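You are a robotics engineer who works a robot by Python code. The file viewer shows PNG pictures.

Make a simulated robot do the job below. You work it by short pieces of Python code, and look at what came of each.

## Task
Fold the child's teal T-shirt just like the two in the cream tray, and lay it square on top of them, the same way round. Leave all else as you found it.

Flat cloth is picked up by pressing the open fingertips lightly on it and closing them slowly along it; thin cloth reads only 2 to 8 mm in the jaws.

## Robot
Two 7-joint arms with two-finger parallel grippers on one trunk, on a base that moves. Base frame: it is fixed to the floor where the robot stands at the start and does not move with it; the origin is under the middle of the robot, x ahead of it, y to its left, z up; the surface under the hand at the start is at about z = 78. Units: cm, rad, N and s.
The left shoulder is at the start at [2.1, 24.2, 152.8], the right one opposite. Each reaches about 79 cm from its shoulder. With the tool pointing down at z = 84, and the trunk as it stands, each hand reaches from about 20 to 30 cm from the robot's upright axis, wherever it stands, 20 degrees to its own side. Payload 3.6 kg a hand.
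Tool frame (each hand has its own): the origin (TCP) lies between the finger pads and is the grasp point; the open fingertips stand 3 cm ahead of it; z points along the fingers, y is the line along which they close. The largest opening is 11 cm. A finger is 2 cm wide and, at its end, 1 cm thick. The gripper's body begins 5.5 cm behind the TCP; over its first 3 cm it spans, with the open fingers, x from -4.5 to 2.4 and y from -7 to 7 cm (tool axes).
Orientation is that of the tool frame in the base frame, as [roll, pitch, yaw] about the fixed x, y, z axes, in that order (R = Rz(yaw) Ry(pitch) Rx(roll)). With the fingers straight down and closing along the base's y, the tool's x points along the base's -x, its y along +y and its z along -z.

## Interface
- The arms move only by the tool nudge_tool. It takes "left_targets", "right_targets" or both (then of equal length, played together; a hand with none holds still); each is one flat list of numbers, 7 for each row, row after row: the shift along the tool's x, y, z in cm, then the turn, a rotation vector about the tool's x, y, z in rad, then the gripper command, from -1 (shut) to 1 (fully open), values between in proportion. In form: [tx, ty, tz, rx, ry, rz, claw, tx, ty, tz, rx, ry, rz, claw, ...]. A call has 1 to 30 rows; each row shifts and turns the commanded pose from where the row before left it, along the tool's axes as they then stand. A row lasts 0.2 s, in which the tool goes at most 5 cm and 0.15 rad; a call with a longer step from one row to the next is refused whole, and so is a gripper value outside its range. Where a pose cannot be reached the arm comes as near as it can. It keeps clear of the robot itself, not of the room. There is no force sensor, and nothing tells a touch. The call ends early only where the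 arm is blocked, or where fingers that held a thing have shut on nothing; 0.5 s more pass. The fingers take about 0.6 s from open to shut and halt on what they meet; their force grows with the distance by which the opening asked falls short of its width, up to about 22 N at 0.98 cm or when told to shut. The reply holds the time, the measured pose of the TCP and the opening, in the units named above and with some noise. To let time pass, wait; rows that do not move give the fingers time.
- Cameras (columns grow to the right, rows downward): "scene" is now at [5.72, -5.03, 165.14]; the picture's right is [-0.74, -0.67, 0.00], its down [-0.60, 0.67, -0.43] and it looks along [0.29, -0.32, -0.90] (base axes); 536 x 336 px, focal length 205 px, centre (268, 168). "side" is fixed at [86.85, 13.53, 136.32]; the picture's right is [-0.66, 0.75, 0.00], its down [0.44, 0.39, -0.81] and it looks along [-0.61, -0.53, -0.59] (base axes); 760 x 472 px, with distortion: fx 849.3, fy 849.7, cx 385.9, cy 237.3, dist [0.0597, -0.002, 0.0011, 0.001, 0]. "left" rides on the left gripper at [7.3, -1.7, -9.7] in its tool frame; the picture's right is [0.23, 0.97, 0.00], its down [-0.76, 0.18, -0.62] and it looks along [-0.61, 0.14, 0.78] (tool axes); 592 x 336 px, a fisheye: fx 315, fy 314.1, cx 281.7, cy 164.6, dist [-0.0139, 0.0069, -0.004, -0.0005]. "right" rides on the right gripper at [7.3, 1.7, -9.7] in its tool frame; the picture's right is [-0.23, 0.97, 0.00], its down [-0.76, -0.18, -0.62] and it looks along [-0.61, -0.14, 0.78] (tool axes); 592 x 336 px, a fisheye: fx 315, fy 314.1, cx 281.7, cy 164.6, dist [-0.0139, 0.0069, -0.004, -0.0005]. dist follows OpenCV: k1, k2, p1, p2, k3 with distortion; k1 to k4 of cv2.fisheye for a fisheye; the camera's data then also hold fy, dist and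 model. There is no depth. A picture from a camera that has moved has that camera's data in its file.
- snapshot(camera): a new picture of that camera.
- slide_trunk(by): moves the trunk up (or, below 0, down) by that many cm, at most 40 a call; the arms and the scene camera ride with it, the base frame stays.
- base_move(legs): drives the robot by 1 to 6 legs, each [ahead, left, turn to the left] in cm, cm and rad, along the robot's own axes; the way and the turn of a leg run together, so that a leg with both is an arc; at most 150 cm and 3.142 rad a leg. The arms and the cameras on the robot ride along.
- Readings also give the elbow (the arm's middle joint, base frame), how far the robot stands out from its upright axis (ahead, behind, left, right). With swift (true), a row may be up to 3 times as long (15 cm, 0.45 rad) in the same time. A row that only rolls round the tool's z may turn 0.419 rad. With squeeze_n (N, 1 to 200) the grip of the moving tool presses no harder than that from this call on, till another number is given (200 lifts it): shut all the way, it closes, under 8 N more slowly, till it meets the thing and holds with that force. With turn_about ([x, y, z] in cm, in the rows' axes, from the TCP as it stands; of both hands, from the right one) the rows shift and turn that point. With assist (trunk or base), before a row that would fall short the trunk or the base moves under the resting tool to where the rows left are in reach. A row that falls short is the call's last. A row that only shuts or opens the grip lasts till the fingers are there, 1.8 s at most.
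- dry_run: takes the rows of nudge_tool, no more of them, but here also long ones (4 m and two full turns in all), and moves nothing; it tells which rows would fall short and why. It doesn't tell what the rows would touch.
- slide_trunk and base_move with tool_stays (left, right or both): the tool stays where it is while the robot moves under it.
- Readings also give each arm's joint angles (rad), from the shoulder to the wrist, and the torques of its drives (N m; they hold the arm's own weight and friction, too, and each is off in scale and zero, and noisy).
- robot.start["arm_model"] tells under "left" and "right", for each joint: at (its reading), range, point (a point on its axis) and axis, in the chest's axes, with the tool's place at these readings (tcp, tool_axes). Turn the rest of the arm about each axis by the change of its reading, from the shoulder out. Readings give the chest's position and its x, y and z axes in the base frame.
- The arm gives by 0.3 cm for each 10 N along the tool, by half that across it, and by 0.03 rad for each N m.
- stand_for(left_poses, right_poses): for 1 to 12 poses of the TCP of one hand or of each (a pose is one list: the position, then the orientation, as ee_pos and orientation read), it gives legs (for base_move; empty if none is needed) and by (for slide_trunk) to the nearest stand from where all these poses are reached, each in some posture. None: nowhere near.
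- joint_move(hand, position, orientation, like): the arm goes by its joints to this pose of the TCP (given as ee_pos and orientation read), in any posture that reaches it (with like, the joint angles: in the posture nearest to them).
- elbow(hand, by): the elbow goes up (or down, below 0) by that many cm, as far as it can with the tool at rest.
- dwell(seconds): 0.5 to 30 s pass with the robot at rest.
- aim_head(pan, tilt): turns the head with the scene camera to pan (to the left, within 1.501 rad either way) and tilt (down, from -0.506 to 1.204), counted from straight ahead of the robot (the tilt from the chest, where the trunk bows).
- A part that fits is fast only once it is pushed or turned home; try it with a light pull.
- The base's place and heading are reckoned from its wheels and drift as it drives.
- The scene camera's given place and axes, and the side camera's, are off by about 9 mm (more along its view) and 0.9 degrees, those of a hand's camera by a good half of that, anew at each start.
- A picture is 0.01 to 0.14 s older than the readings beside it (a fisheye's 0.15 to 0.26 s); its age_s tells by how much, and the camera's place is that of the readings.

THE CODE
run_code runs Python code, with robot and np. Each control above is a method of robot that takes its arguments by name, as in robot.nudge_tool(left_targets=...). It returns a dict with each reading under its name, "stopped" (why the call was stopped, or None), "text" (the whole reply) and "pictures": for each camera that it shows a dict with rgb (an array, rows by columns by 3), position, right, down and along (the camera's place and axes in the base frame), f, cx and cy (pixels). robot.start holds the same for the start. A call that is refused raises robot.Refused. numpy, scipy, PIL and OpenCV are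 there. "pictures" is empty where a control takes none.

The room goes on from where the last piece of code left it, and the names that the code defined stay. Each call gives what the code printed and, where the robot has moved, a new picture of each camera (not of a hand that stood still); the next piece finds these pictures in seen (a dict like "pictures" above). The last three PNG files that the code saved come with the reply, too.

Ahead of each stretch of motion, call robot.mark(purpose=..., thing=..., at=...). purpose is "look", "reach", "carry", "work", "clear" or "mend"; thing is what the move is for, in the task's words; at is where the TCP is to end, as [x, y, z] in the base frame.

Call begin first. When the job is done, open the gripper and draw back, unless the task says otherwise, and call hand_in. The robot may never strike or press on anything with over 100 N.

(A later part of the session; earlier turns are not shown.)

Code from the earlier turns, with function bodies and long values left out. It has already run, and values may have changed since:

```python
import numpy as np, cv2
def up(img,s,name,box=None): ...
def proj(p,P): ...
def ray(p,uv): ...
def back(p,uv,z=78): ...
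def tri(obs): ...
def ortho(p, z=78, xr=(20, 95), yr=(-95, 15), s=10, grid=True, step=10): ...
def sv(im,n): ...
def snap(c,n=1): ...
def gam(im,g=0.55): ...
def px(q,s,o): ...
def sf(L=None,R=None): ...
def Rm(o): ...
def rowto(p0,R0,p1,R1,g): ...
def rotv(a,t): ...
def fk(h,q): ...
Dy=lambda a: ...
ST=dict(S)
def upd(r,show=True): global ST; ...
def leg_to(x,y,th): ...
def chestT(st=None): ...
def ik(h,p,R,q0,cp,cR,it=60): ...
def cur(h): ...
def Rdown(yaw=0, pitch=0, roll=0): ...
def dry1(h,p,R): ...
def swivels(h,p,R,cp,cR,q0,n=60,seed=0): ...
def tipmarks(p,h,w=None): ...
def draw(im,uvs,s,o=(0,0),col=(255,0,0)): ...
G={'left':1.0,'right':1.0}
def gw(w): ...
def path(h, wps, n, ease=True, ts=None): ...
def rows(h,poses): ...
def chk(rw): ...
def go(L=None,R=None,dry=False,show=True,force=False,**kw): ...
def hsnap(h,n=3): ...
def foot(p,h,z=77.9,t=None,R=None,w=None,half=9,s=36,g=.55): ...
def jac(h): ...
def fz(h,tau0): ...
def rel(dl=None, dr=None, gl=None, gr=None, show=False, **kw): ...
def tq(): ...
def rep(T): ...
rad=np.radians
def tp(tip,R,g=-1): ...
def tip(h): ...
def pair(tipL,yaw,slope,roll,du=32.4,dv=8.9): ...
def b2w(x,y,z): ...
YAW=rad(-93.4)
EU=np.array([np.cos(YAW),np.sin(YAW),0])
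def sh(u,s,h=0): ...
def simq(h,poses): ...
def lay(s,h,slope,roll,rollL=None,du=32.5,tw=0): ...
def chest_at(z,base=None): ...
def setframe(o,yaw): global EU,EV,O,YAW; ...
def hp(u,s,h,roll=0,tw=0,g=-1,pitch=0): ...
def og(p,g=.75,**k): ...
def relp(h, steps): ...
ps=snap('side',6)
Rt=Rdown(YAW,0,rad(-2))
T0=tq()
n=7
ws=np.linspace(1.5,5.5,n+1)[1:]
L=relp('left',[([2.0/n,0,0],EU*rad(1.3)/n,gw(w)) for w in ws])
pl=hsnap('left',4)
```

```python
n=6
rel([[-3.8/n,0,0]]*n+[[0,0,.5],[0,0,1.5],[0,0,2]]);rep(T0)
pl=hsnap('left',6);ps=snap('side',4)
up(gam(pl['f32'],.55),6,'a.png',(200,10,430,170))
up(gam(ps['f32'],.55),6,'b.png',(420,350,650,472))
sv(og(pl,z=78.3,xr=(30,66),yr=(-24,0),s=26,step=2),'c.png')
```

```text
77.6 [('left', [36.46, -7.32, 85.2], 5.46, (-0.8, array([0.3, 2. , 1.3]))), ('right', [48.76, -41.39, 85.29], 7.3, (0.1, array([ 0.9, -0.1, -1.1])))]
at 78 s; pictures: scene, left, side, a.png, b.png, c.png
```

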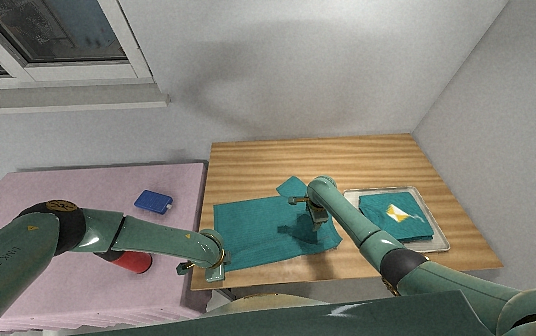

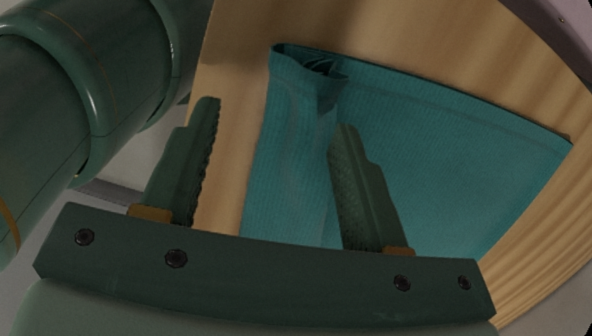

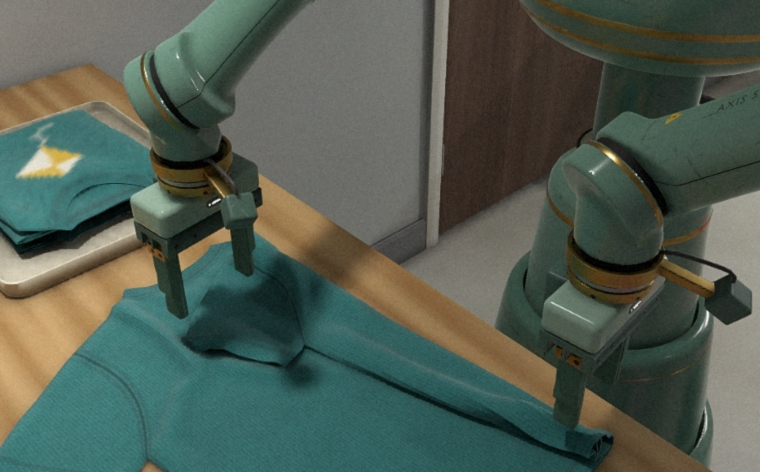

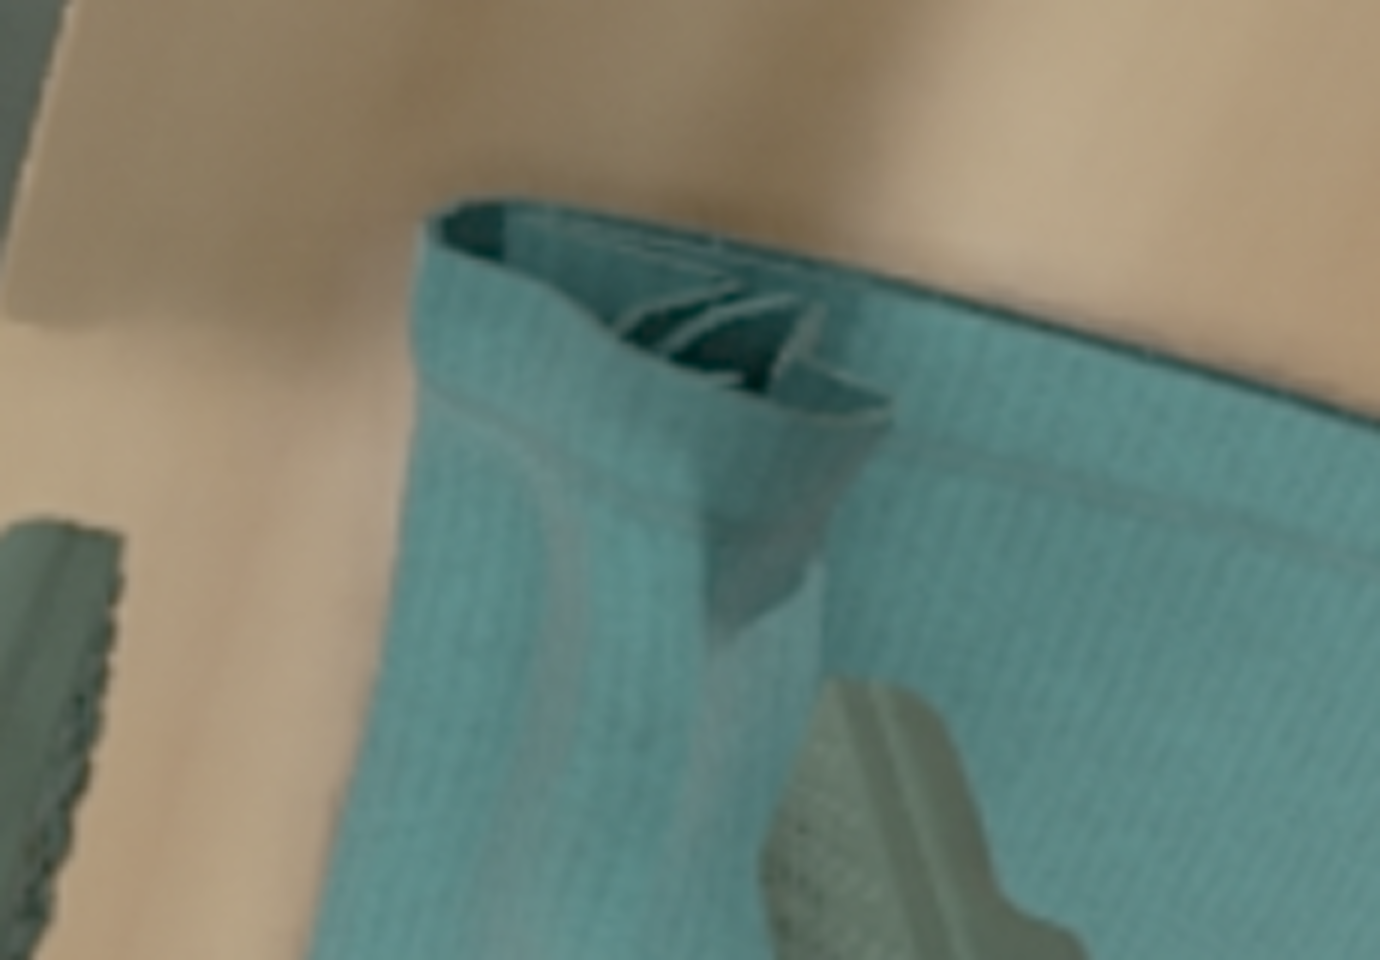

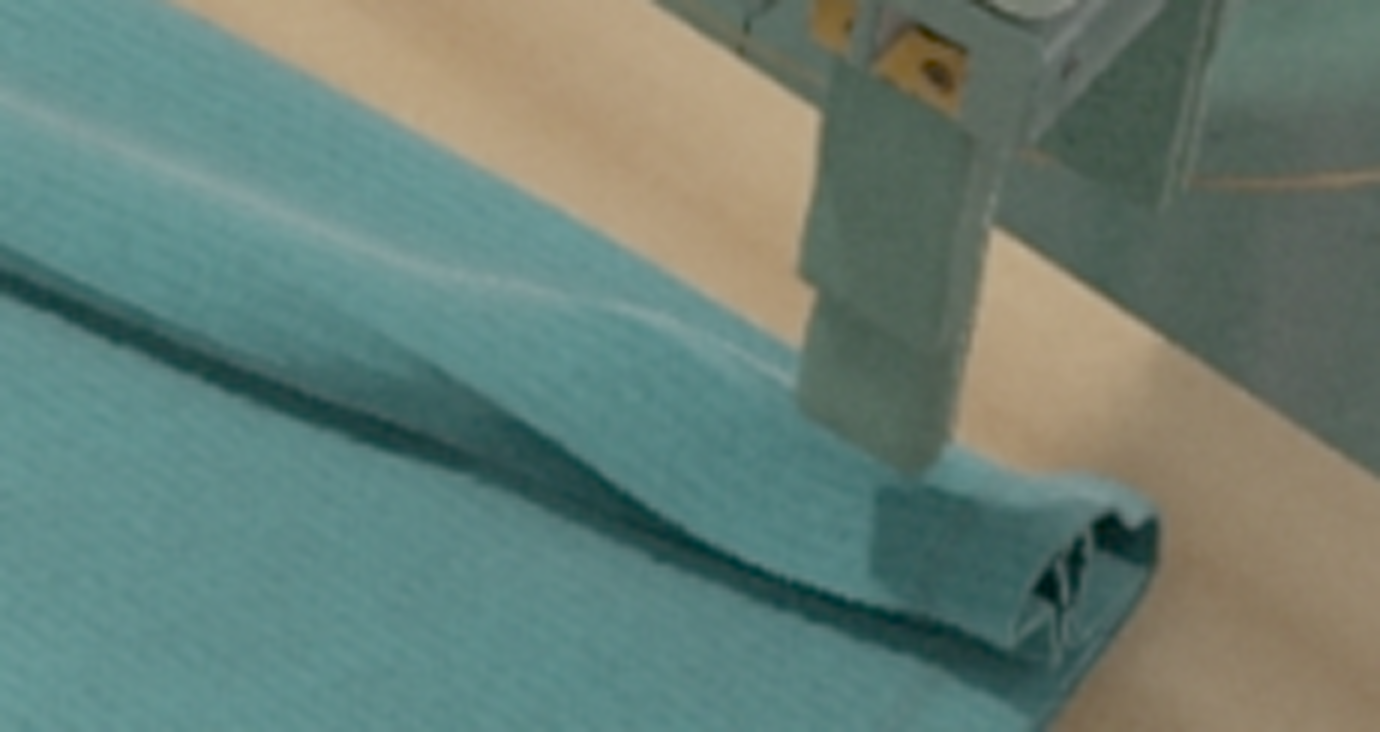

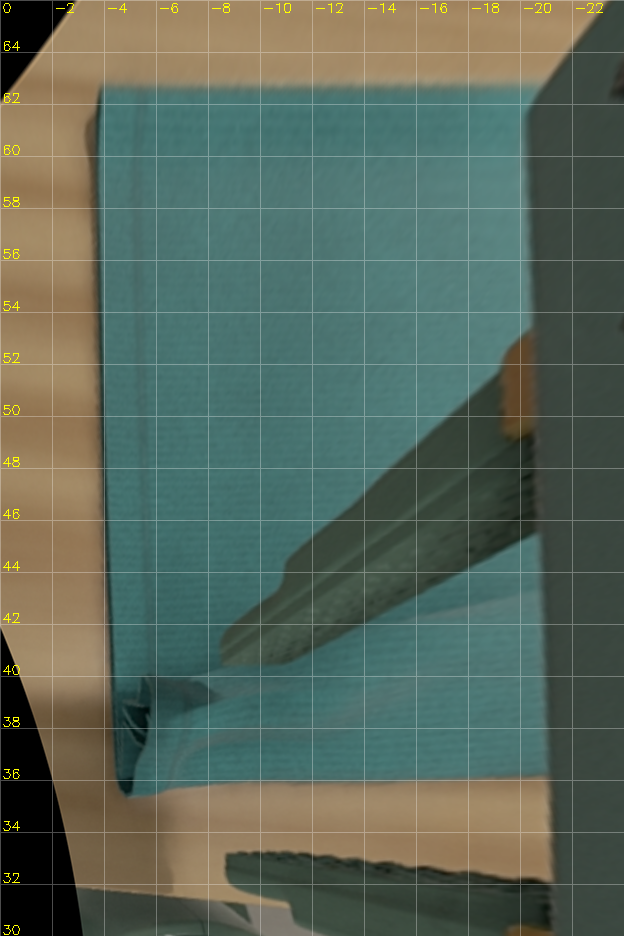

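```python
setframe((44.7,-3.9),-89.3)
def wp(x,y,h,roll=0,g=-1,yaw=-89.5,pitch=0): return tp([x,y,78+h],Rdown(rad(yaw),rad(pitch),rad(roll)),g)
def win(h,w,z,q0=None,base=None):
    cp,cR=chest_at(z,base)
    o=swivels(h,w[0],w[1],cp,cR,q0 or ST[h+'_joint angles'],n=20)
    o=[a for a in o if a[1][1]>(0.1 if h=='right' else -.3)]
    return [(el.round(0).tolist(),q[[1,3,4,5,6]].round(2).tolist()) for el,q in o[:1]+o[-1:]]
for z in(142,130,118):
    print(z,'hover',win('right',wp(53,-40,5),z))
for z in(118,124,130):
  for nm,w in[('grasp',wp(71.3,-40,0.2)),('apex',wp(57,-40,12,20)),('rel',wp(44,-40,1.7,45))]:
    print(z,nm,win('right',w,z))
print(win('left',wp(51,-6,1.5,45),118))
```

```text
142 hover [([27.0, -46.0, 115.0], [0.1, 0.91, 0.76, -1.55, 2.27]), ([32.0, -52.0, 121.0], [0.34, 0.91, 1.4, -1.19, 2.52])]
130 hover [([25.0, -47.0, 102.0], [0.13, 1.5, 1.03, -2.24, 2.63]), ([34.0, -60.0, 115.0], [0.6, 1.5, 1.54, -1.5, 2.9])]
118 hover []
118 grasp [([44.0, -47.0, 105.0], [0.16, 0.64, 1.5, -1.75, 2.45]), ([44.0, -48.0, 107.0], [0.19, 0.64, 1.72, -1.63, 2.44])]
118 apex []
118 rel [([1.0, -48.0, 90.0], [0.18, 2.44, 0.16, -1.28, 2.21]), ([24.0, -68.0, 101.0], [0.98, 2.44, 0.25, -1.7, -2.64])]
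124 grasp []
124 apex [([26.0, -48.0, 95.0], [0.16, 1.96, 1.1, -2.42, 2.8]), ([28.0, -55.0, 99.0], [0.41, 1.96, 1.25, -2.26, 2.98])]
124 rel [([1.0, -49.0, 96.0], [0.23, 2.21, 0.06, -1.07, 2.25]), ([26.0, -67.0, 107.0], [0.89, 2.21, 0.16, -1.57, -2.47])]
130 grasp []
130 apex [([23.0, -47.0, 101.0], [0.11, 1.79, 0.81, -2.07, 2.51]), ([30.0, -61.0, 111.0], [0.65, 1.79, 1.16, -1.68, 2.98])]
130 rel [([1.0, -47.0, 101.0], [0.16, 1.96, -0.01, -0.84, 2.15]), ([9.0, -60.0, 103.0], [0.63, 1.96, -0.12, -1.07, 2.98])]
[([27.0, 21.0, 93.0], [0.66, 2.27, 0.34, -1.84, 0.28]), ([49.0, 11.0, 115.0], [0.3, 2.27, 0.83, -1.84, 1.54])]
at 78 s; pictures: none, as the robot has not moved
```

```python
robot.mark(purpose='reach',thing="teal T-shirt: far hem corner and far cuff",at=[71.3,-40,81.2])
L=path('left',[wp(50,-6.5,5.5,0,gw(3.5))],12)
R=path('right',[wp(53,-40.5,6,0,gw(4.5),yaw=-5)],12)
r=go(L,R)
if r:
    r=upd(robot.slide_trunk(by=-26,tool_stays='both'))
    print([l for l in r['text'].split('\n') if 'reach' in l or 'short' in l])
    L=path('left',[wp(61.0,-6.2,3,0,gw(2.4))],14)
    R=path('right',[wp(70.7,-40,3,0,gw(2.6),yaw=90.5)],14)
    r=go(L,R)
    if r:
        P13={h:hsnap(h) for h in('left','right')}
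        sv(np.hstack([foot(P13[h],h,z=78.2,half=9,s=36,g=.7) for h in P13]),'a.png')
```

```text
t 80.3 stopped None
  left [50.02, -6.48, 86.53] [-3.138, -0.005, 1.581] w 3.65 q [1.065, 0.321, -2.047, 1.159, 1.522, -0.963, -0.159] elb [39.1, 10.9, 125.9]
  right [53.02, -40.46, 86.99] [-3.14, 0.002, 3.06] w 4.5 q [0.571, 0.223, -0.775, 0.932, 0.99, -1.503, 0.908] elb [27.6, -49.12, 117.01]
  base [9.07, -18.96, -0.055] chest [9.58, -18.81, 142.24] [0.9979, -0.0623, -0.0184] out [51.0, 31.0, 40.0, 37.0] trunk [-53.5, 22.8]
t 84.8 stopped None
  left [49.99, -6.47, 86.57] [3.138, -0.005, 1.58] w 3.65 q [1.826, 0.642, -2.033, 2.096, 1.813, -1.405, 0.37] elb [46.0, 19.8, 116.9]
  right [53.05, -40.52, 87.03] [-3.14, 0.0, 3.054] w 4.5 q [0.895, 0.592, -0.808, 1.932, 1.981, -2.536, 1.988] elb [33.8, -60.19, 97.1]
  base [9.07, -18.96, -0.055] chest [14.99, -19.17, 116.33] [0.9836, -0.0614, -0.1697] out [51.0, 31.0, 48.0, 47.0] trunk [-27.5, 48.8]
[]
t 88.8 stopped None
  left [61.02, -6.26, 83.9] [-3.134, 0.002, 1.583] w 2.45 q [1.714, 0.539, -1.946, 1.606, 1.934, -1.4, -0.019] elb [47.41, 16.8, 114.01]
  right [70.64, -39.86, 83.97] [3.142, 0.0, -1.564] w 2.59 q [1.185, 0.15, -0.688, 0.888, 1.377, -2.117, -0.506] elb [42.8, -48.0, 101.3]
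  base [9.07, -18.96, -0.055] chest [15.07, -19.17, 116.19] [0.9833, -0.0614, -0.1713] out [69.0, 31.0, 46.0, 35.0] trunk [-27.5, 48.8]
at 89 s; pictures: scene, right, left, side, a.png
```

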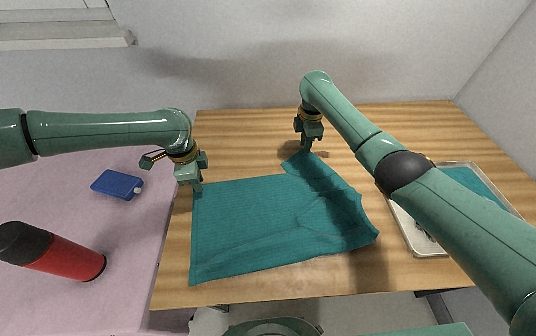

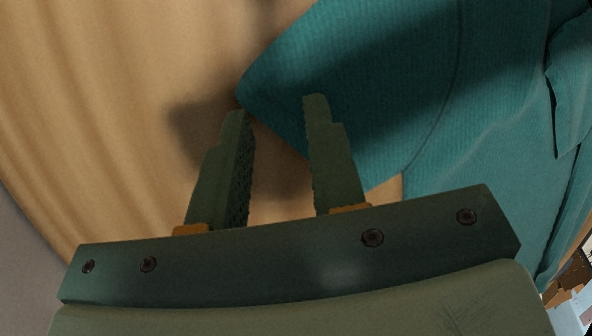

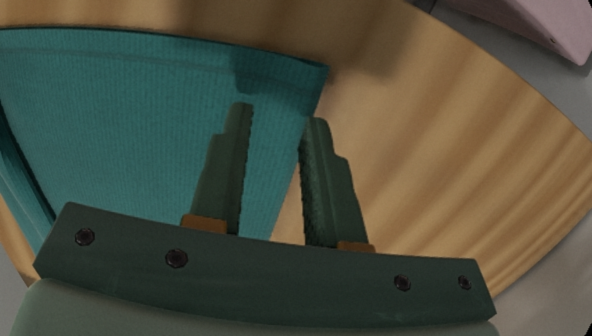

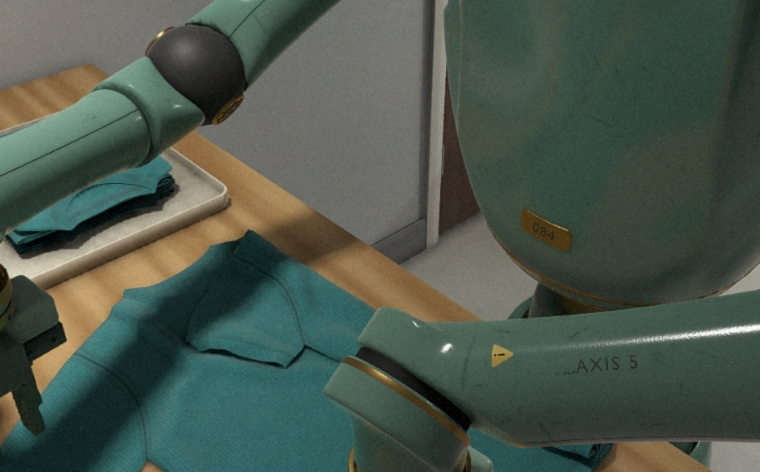

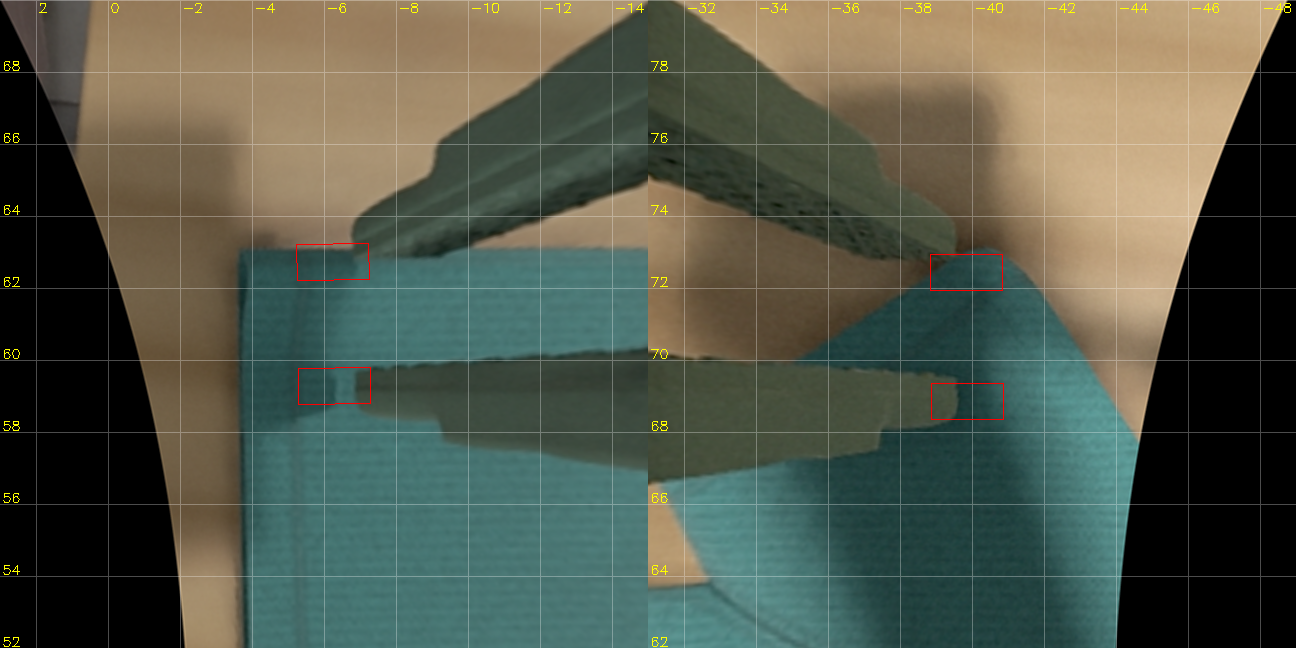

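```python
rel([[.15,.3,-1.1],[.1,.25,-.8],[0,0,-.4]],[[.05,-.2,-1.1],[.05,-.1,-.85],[0,0,-.45]]);T0=tq();rep(T0)
rel([[0,0,-.3],[0,0,-.25]],[[0,0,-.3],[0,0,-.3]]);rep(T0)
```

```text
89.7 [('left', [61.3, -5.7, 81.6], 2.45, (-0.0, array([-0., -0., -0.]))), ('right', [70.75, -40.22, 81.62], 2.59, (-0.0, array([-0., -0., -0.])))]
90.5 [('left', [61.25, -5.66, 81.09], 2.16, (0.4, array([ 0.5, -0.3, -0.1]))), ('right', [70.74, -40.2, 81.24], 2.61, (4.6, array([ 1.8, -0.4,  3.5])))]
at 91 s; pictures: scene, right, left, side
```

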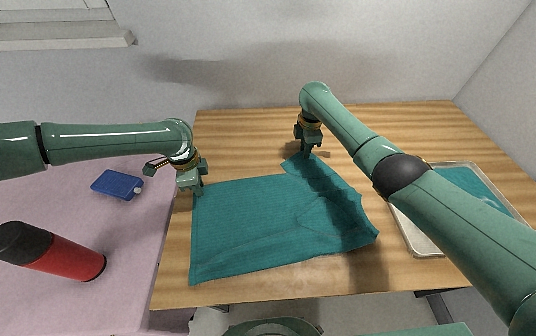

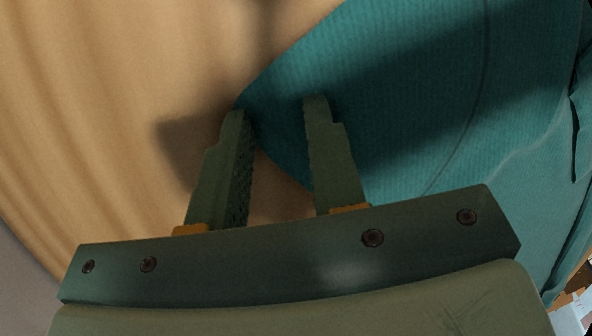

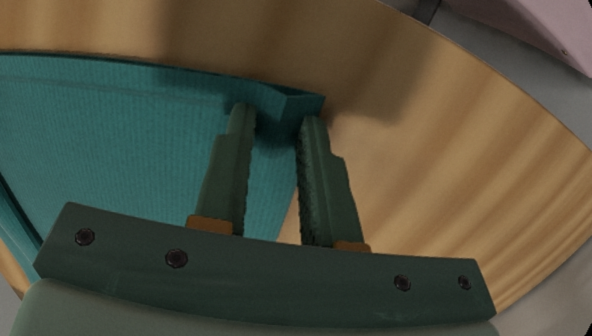

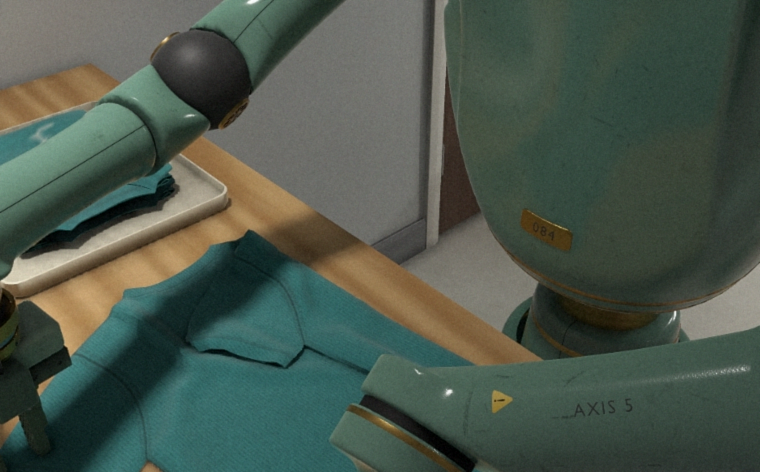

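```python
n=5
gl=[G['left']]+[gw(w) for w in np.linspace(2.16,0,n+1)[1:]]+[-1];gr=[G['right']]+[gw(w) for w in np.linspace(2.6,0,n+1)[1:]]+[-1]
rel([[0,0,-.2]]+[[-.9/n,0,0]]*n+[[0,0,0]],[[0,0,0]]+[[-1.1/n,0,0]]*n+[[0,0,0]],gl,gr);rep(T0)
P14={h:hsnap(h) for h in('left','right')}
up(np.hstack([gam(P14[h]['f32'])[30:200,190:370] for h in P14]),4,'a.png')
```

```text
92.3 [('left', [60.43, -5.71, 81.03], 0.24, (8.1, array([-0.1,  1.6,  8.8]))), ('right', [69.65, -40.19, 81.24], 0.18, (5.0, array([ 1.9, -0.3,  3.9])))]
at 92 s; pictures: scene, right, left, side, a.png
```

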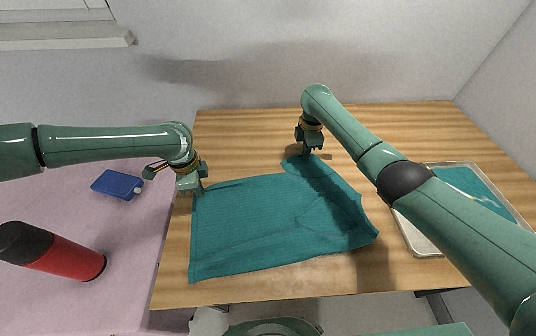

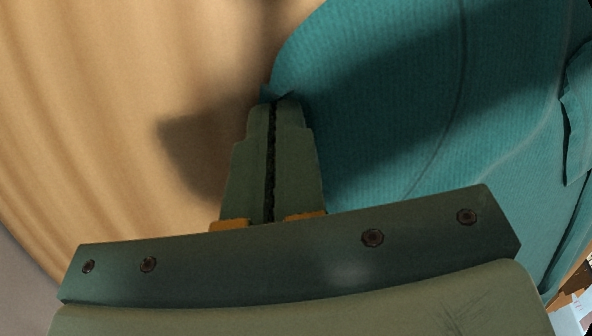

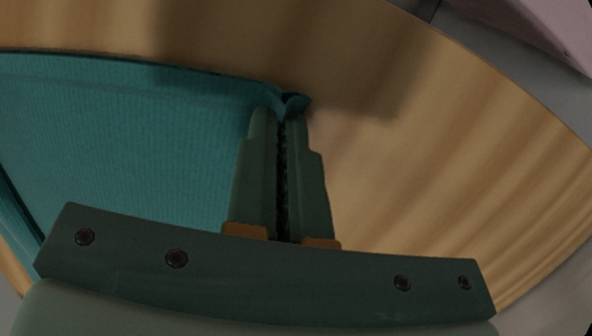

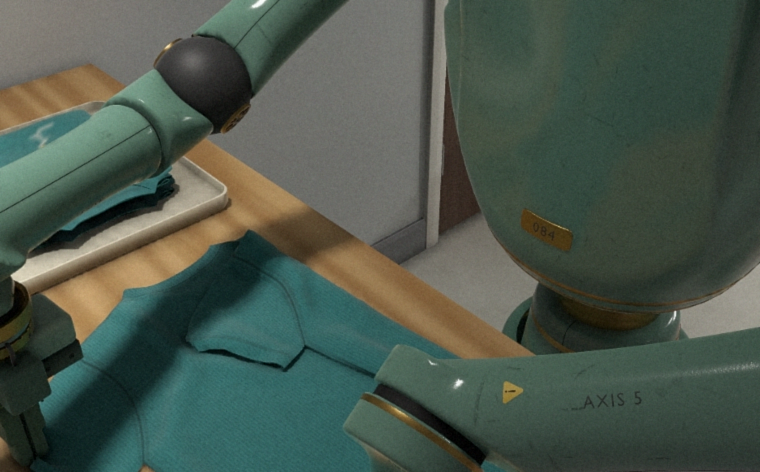

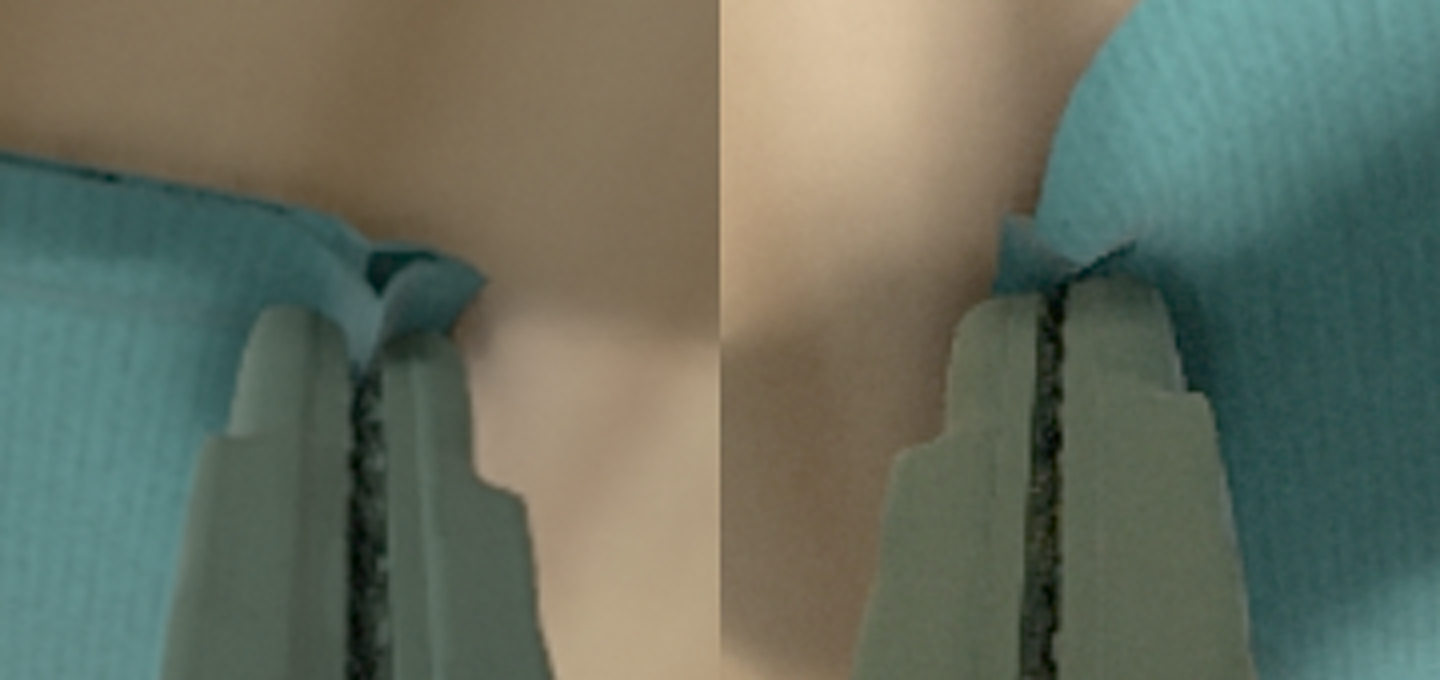

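```python
def wl(x,y,h,lean,yaw,g=-1,leany=0): return tp([x,y,78+h],rotv([1,0,0],rad(leany))@rotv([0,1,0],-rad(lean))@Rdown(rad(yaw)),g)
def arc(xm,Rr,y,a,k,h0,lean,yaw): return wl(xm+Rr*np.cos(rad(a)),y,h0+k*Rr*np.sin(rad(a)),lean,yaw)
robot.mark(purpose='work',thing="teal T-shirt: fold the second side onto the back",at=[41.5,-40.2,82])
L=path('left',[arc(56,4.3,-5.8,a,.85,.35,l,-89.5) for a,l in[(30,0),(60,3),(90,10)]],10,ts=[1,2,3])
R=path('right',[arc(56.6,12.9,-40.2,a,.85,.5,l,90.5) for a,l in[(30,0),(60,3),(90,10)]],10,ts=[1,2,3])
r=go(L,R)
if r and not r['stopped'] and min(ST['left_grip_width'],ST['right_grip_width'])>.08:
    r=upd(robot.slide_trunk(by=15,tool_stays='both'))
    print([l for l in r['text'].split('\n') if 'reach' in l or 'short' in l])
```

```text
t 94.9 stopped None
  left [55.47, -5.78, 84.84] [2.971, -0.001, 1.576] w 0.22 q [1.772, 0.646, -2.026, 1.997, 1.6, -1.361, 0.337] elb [45.91, 19.9, 115.51]
  right [56.09, -40.17, 92.3] [-2.972, -0.007, -1.564] w 0.14 q [1.065, 0.634, -0.88, 1.981, 1.913, -2.414, 0.293] elb [36.19, -61.4, 100.81]
  base [9.07, -18.96, -0.055] chest [15.05, -19.16, 116.25] [0.9834, -0.0614, -0.1706] out [53.0, 31.0, 48.0, 48.0] trunk [-27.5, 48.8]
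t 98.0 stopped None
  left [55.45, -5.73, 84.76] [2.974, -0.002, 1.578] w 0.22 q [1.34, 0.463, -2.079, 1.503, 1.374, -1.049, 0.103] elb [42.61, 15.01, 121.29]
  right [56.12, -40.22, 92.28] [-2.969, -0.004, -1.562] w 0.14 q [0.668, 0.461, -0.794, 1.602, 1.269, -1.955, -0.291] elb [28.9, -56.28, 108.39]
  base [9.07, -18.96, -0.055] chest [11.07, -18.91, 131.01] [0.9962, -0.0622, -0.0602] out [53.0, 31.0, 44.0, 44.0] trunk [-42.5, 33.8]
[]
at 98 s; pictures: scene, right, left, side
```

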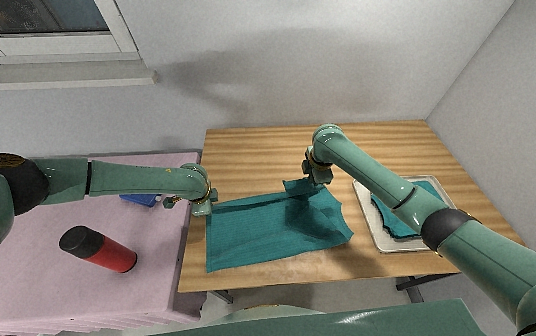

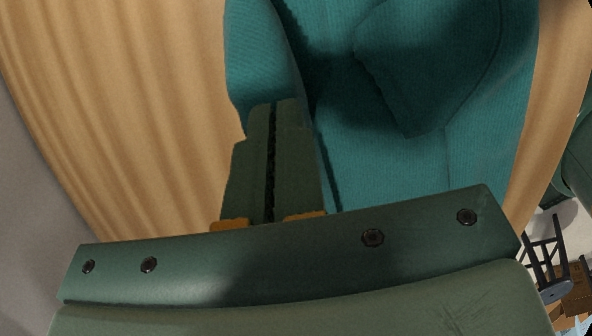

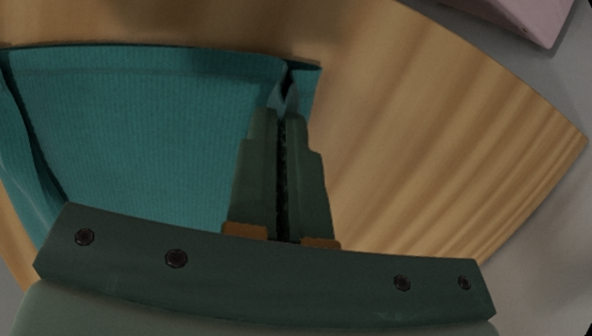

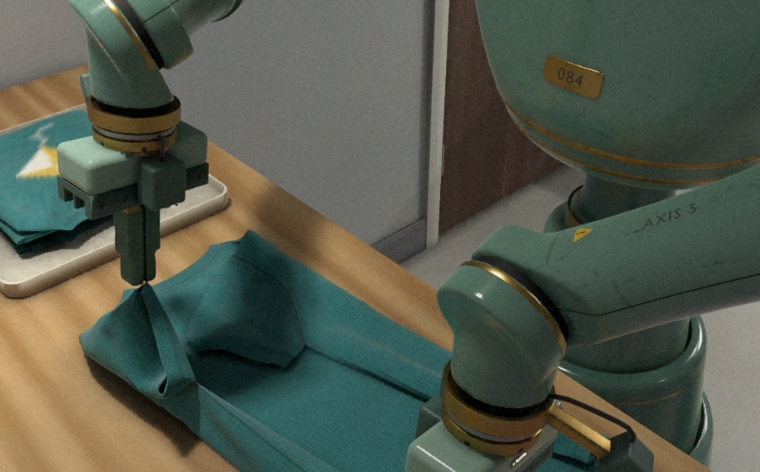

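```python
P15={c:snap(c,4) for c in ['scene','side']};P15['right']=hsnap('right');P15['left']=hsnap('left',5)
up(gam(P15['side']['f32'],.6),5,'a.png',(50,220,320,472))
up(np.hstack([gam(P15[h]['f32'])[20:200,190:370] for h in('left','right')]),4,'b.png')
up(gam(P15['scene']['f32'],.7),7,'c.png',(180,150,380,290))
```

```text
at 98 s; pictures: a.png, b.png, c.png
```

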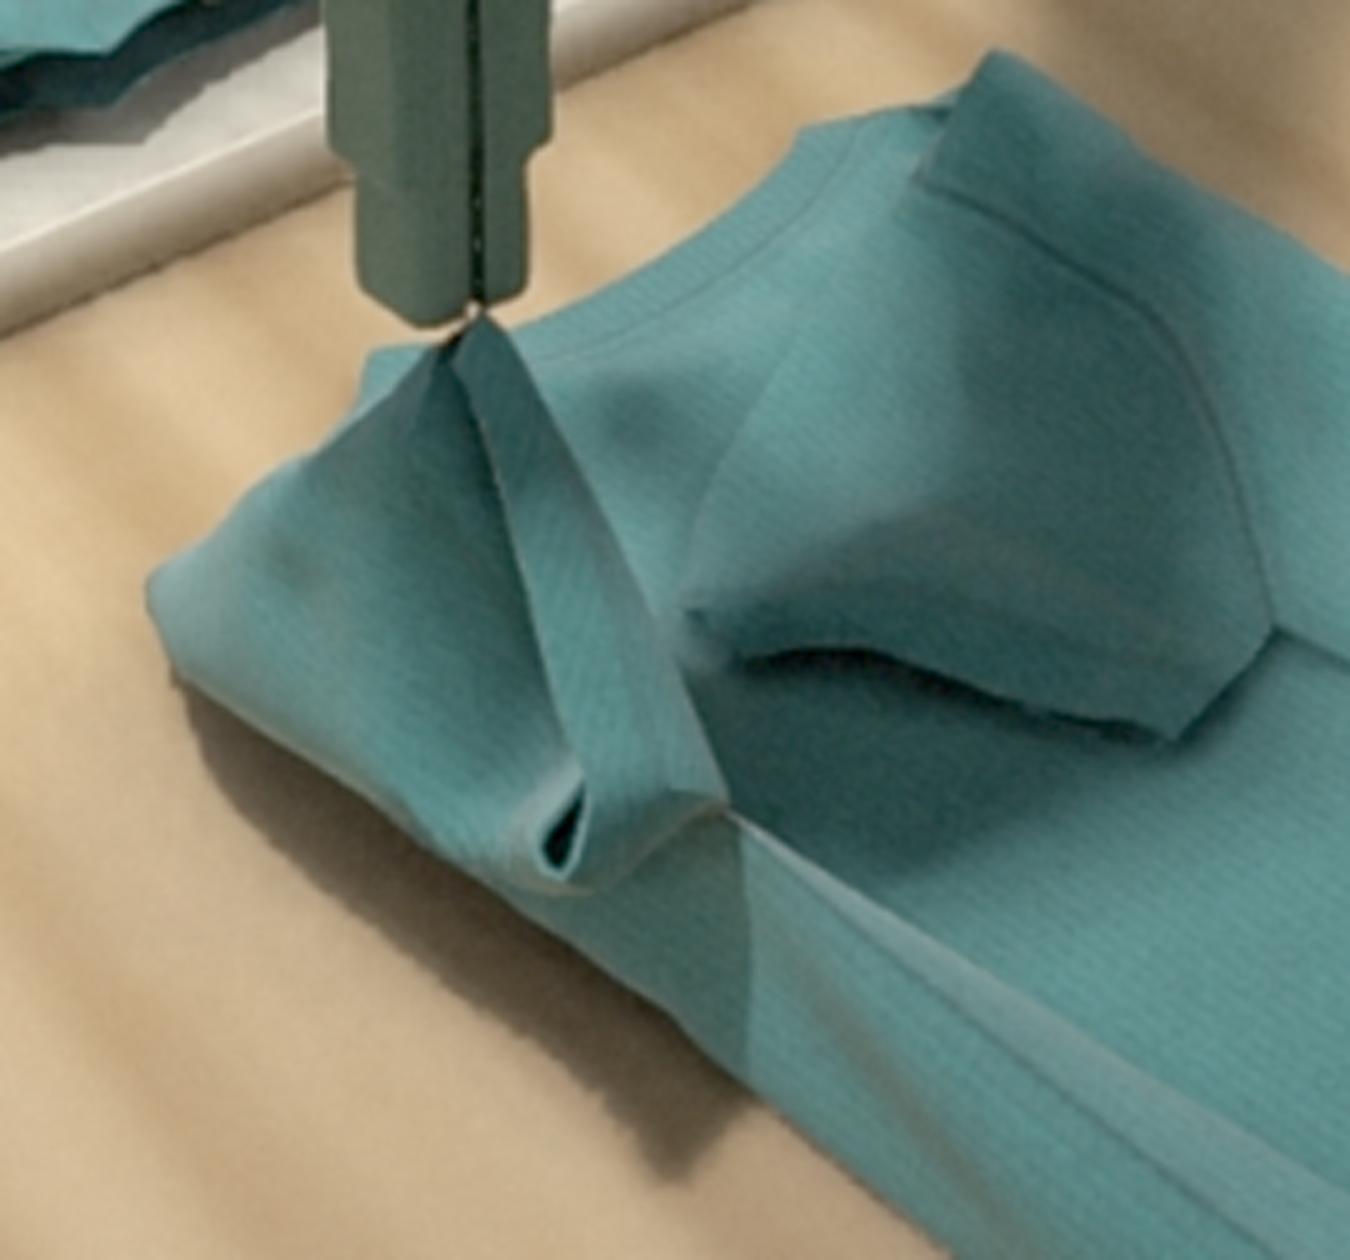

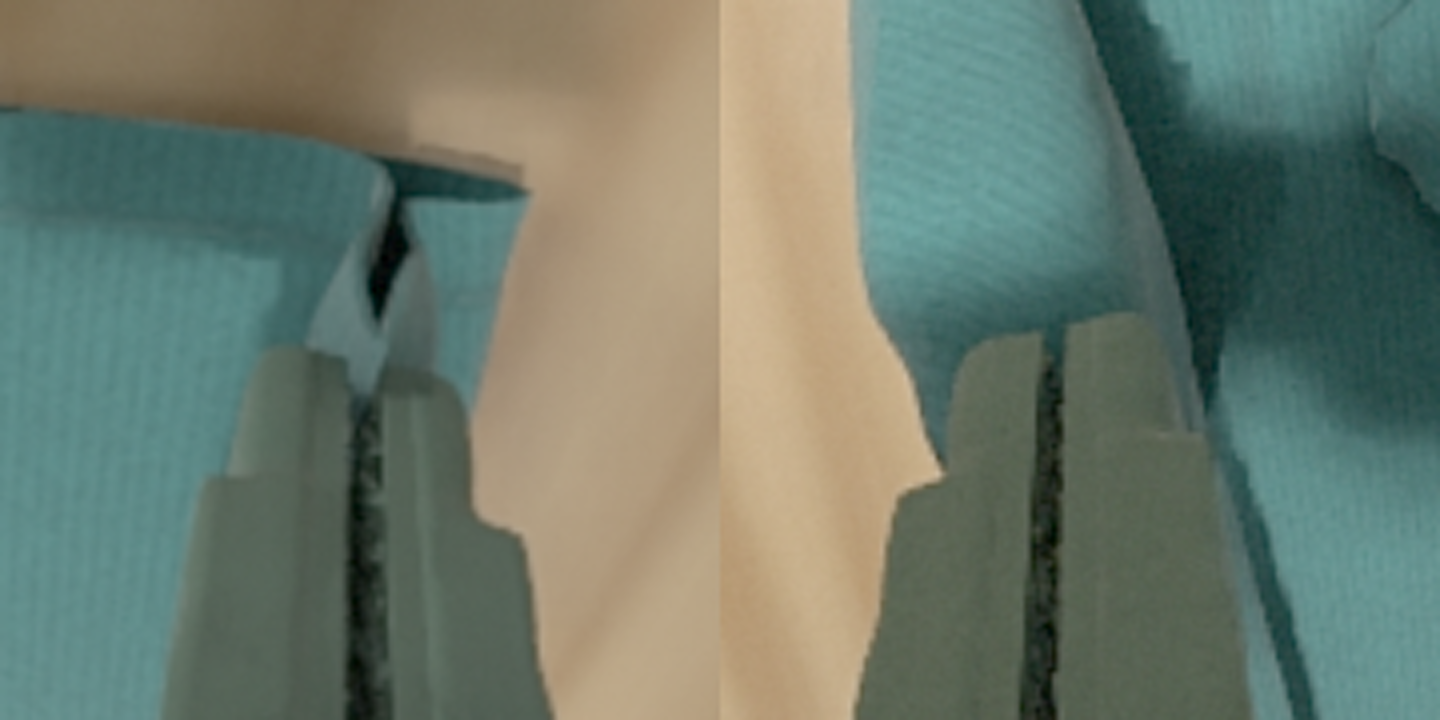

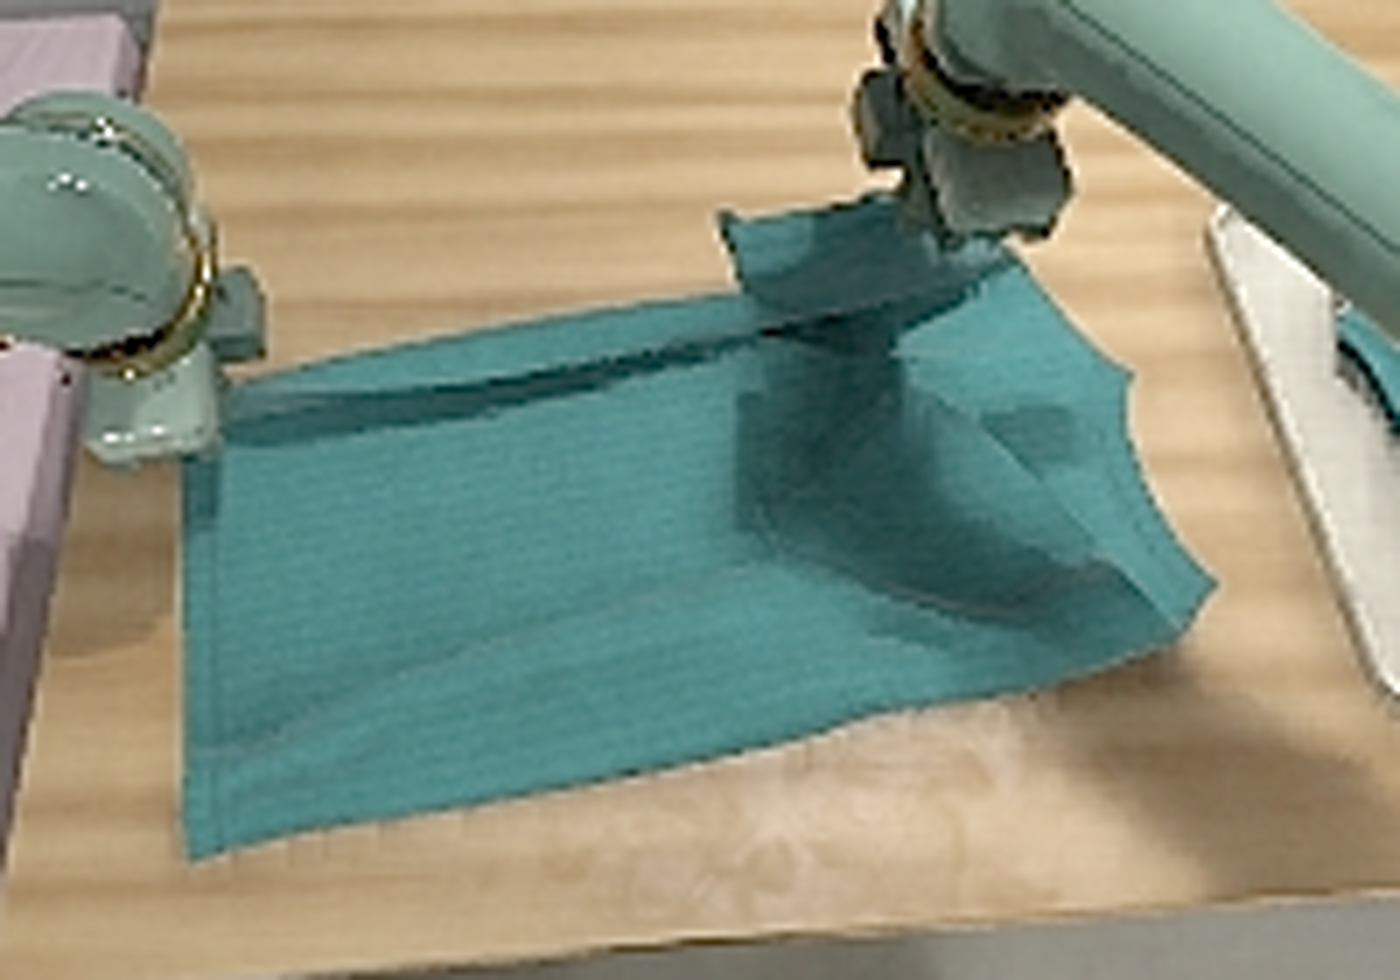

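```python
L=path('left',[wl(53,-5.8,4.2,25,-89.5),wl(50.4,-5.8,3.0,35,-89.5),wl(48.6,-5.8,1.5,40,-89.5)],15,ts=[1,2,3])
R=path('right',[wl(50,-40.2,10.2,22,90.5),wl(45,-40.2,6.6,32,90.5),wl(42.5,-40.2,2.6,38,90.5)],15,ts=[1,2,3])
r=go(L,R)
def look(tag=None):
    global PP
    PP={c:snap(c,3) for c in ['scene','side']};PP['right']=hsnap('right');PP['left']=hsnap('left');return PP
look()
sv(np.vstack([og(PP[c],z=78.6,xr=(30,66),yr=(-58,2),s=18,step=5) for c in('scene','side')]),'a.png')
sv(np.hstack([og(PP['left'],z=78.5,xr=(30,66),yr=(-30,2),s=20,step=5),og(PP['right'],z=78.6,xr=(30,66),yr=(-56,-24),s=20,step=5)]),'b.png')
```

```text
t 101.9 stopped None
  left [46.62, -5.81, 81.8] [2.442, 0.007, 1.578] w 0.22 q [1.018, 0.529, -2.124, 1.822, 0.421, -1.515, 0.979] elb [37.5, 17.3, 113.6]
  right [40.53, -40.08, 83.04] [-2.48, -0.009, -1.566] w 0.14 q [0.056, 0.723, -0.965, 1.998, 0.119, -1.243, -0.061] elb [11.9, -62.0, 106.1]
  base [9.07, -18.96, -0.055] chest [11.0, -18.9, 131.16] [0.9963, -0.0622, -0.0591] out [40.0, 31.0, 45.0, 50.0] trunk [-42.5, 33.8]
at 102 s; pictures: scene, right, left, side, a.png, b.png
```

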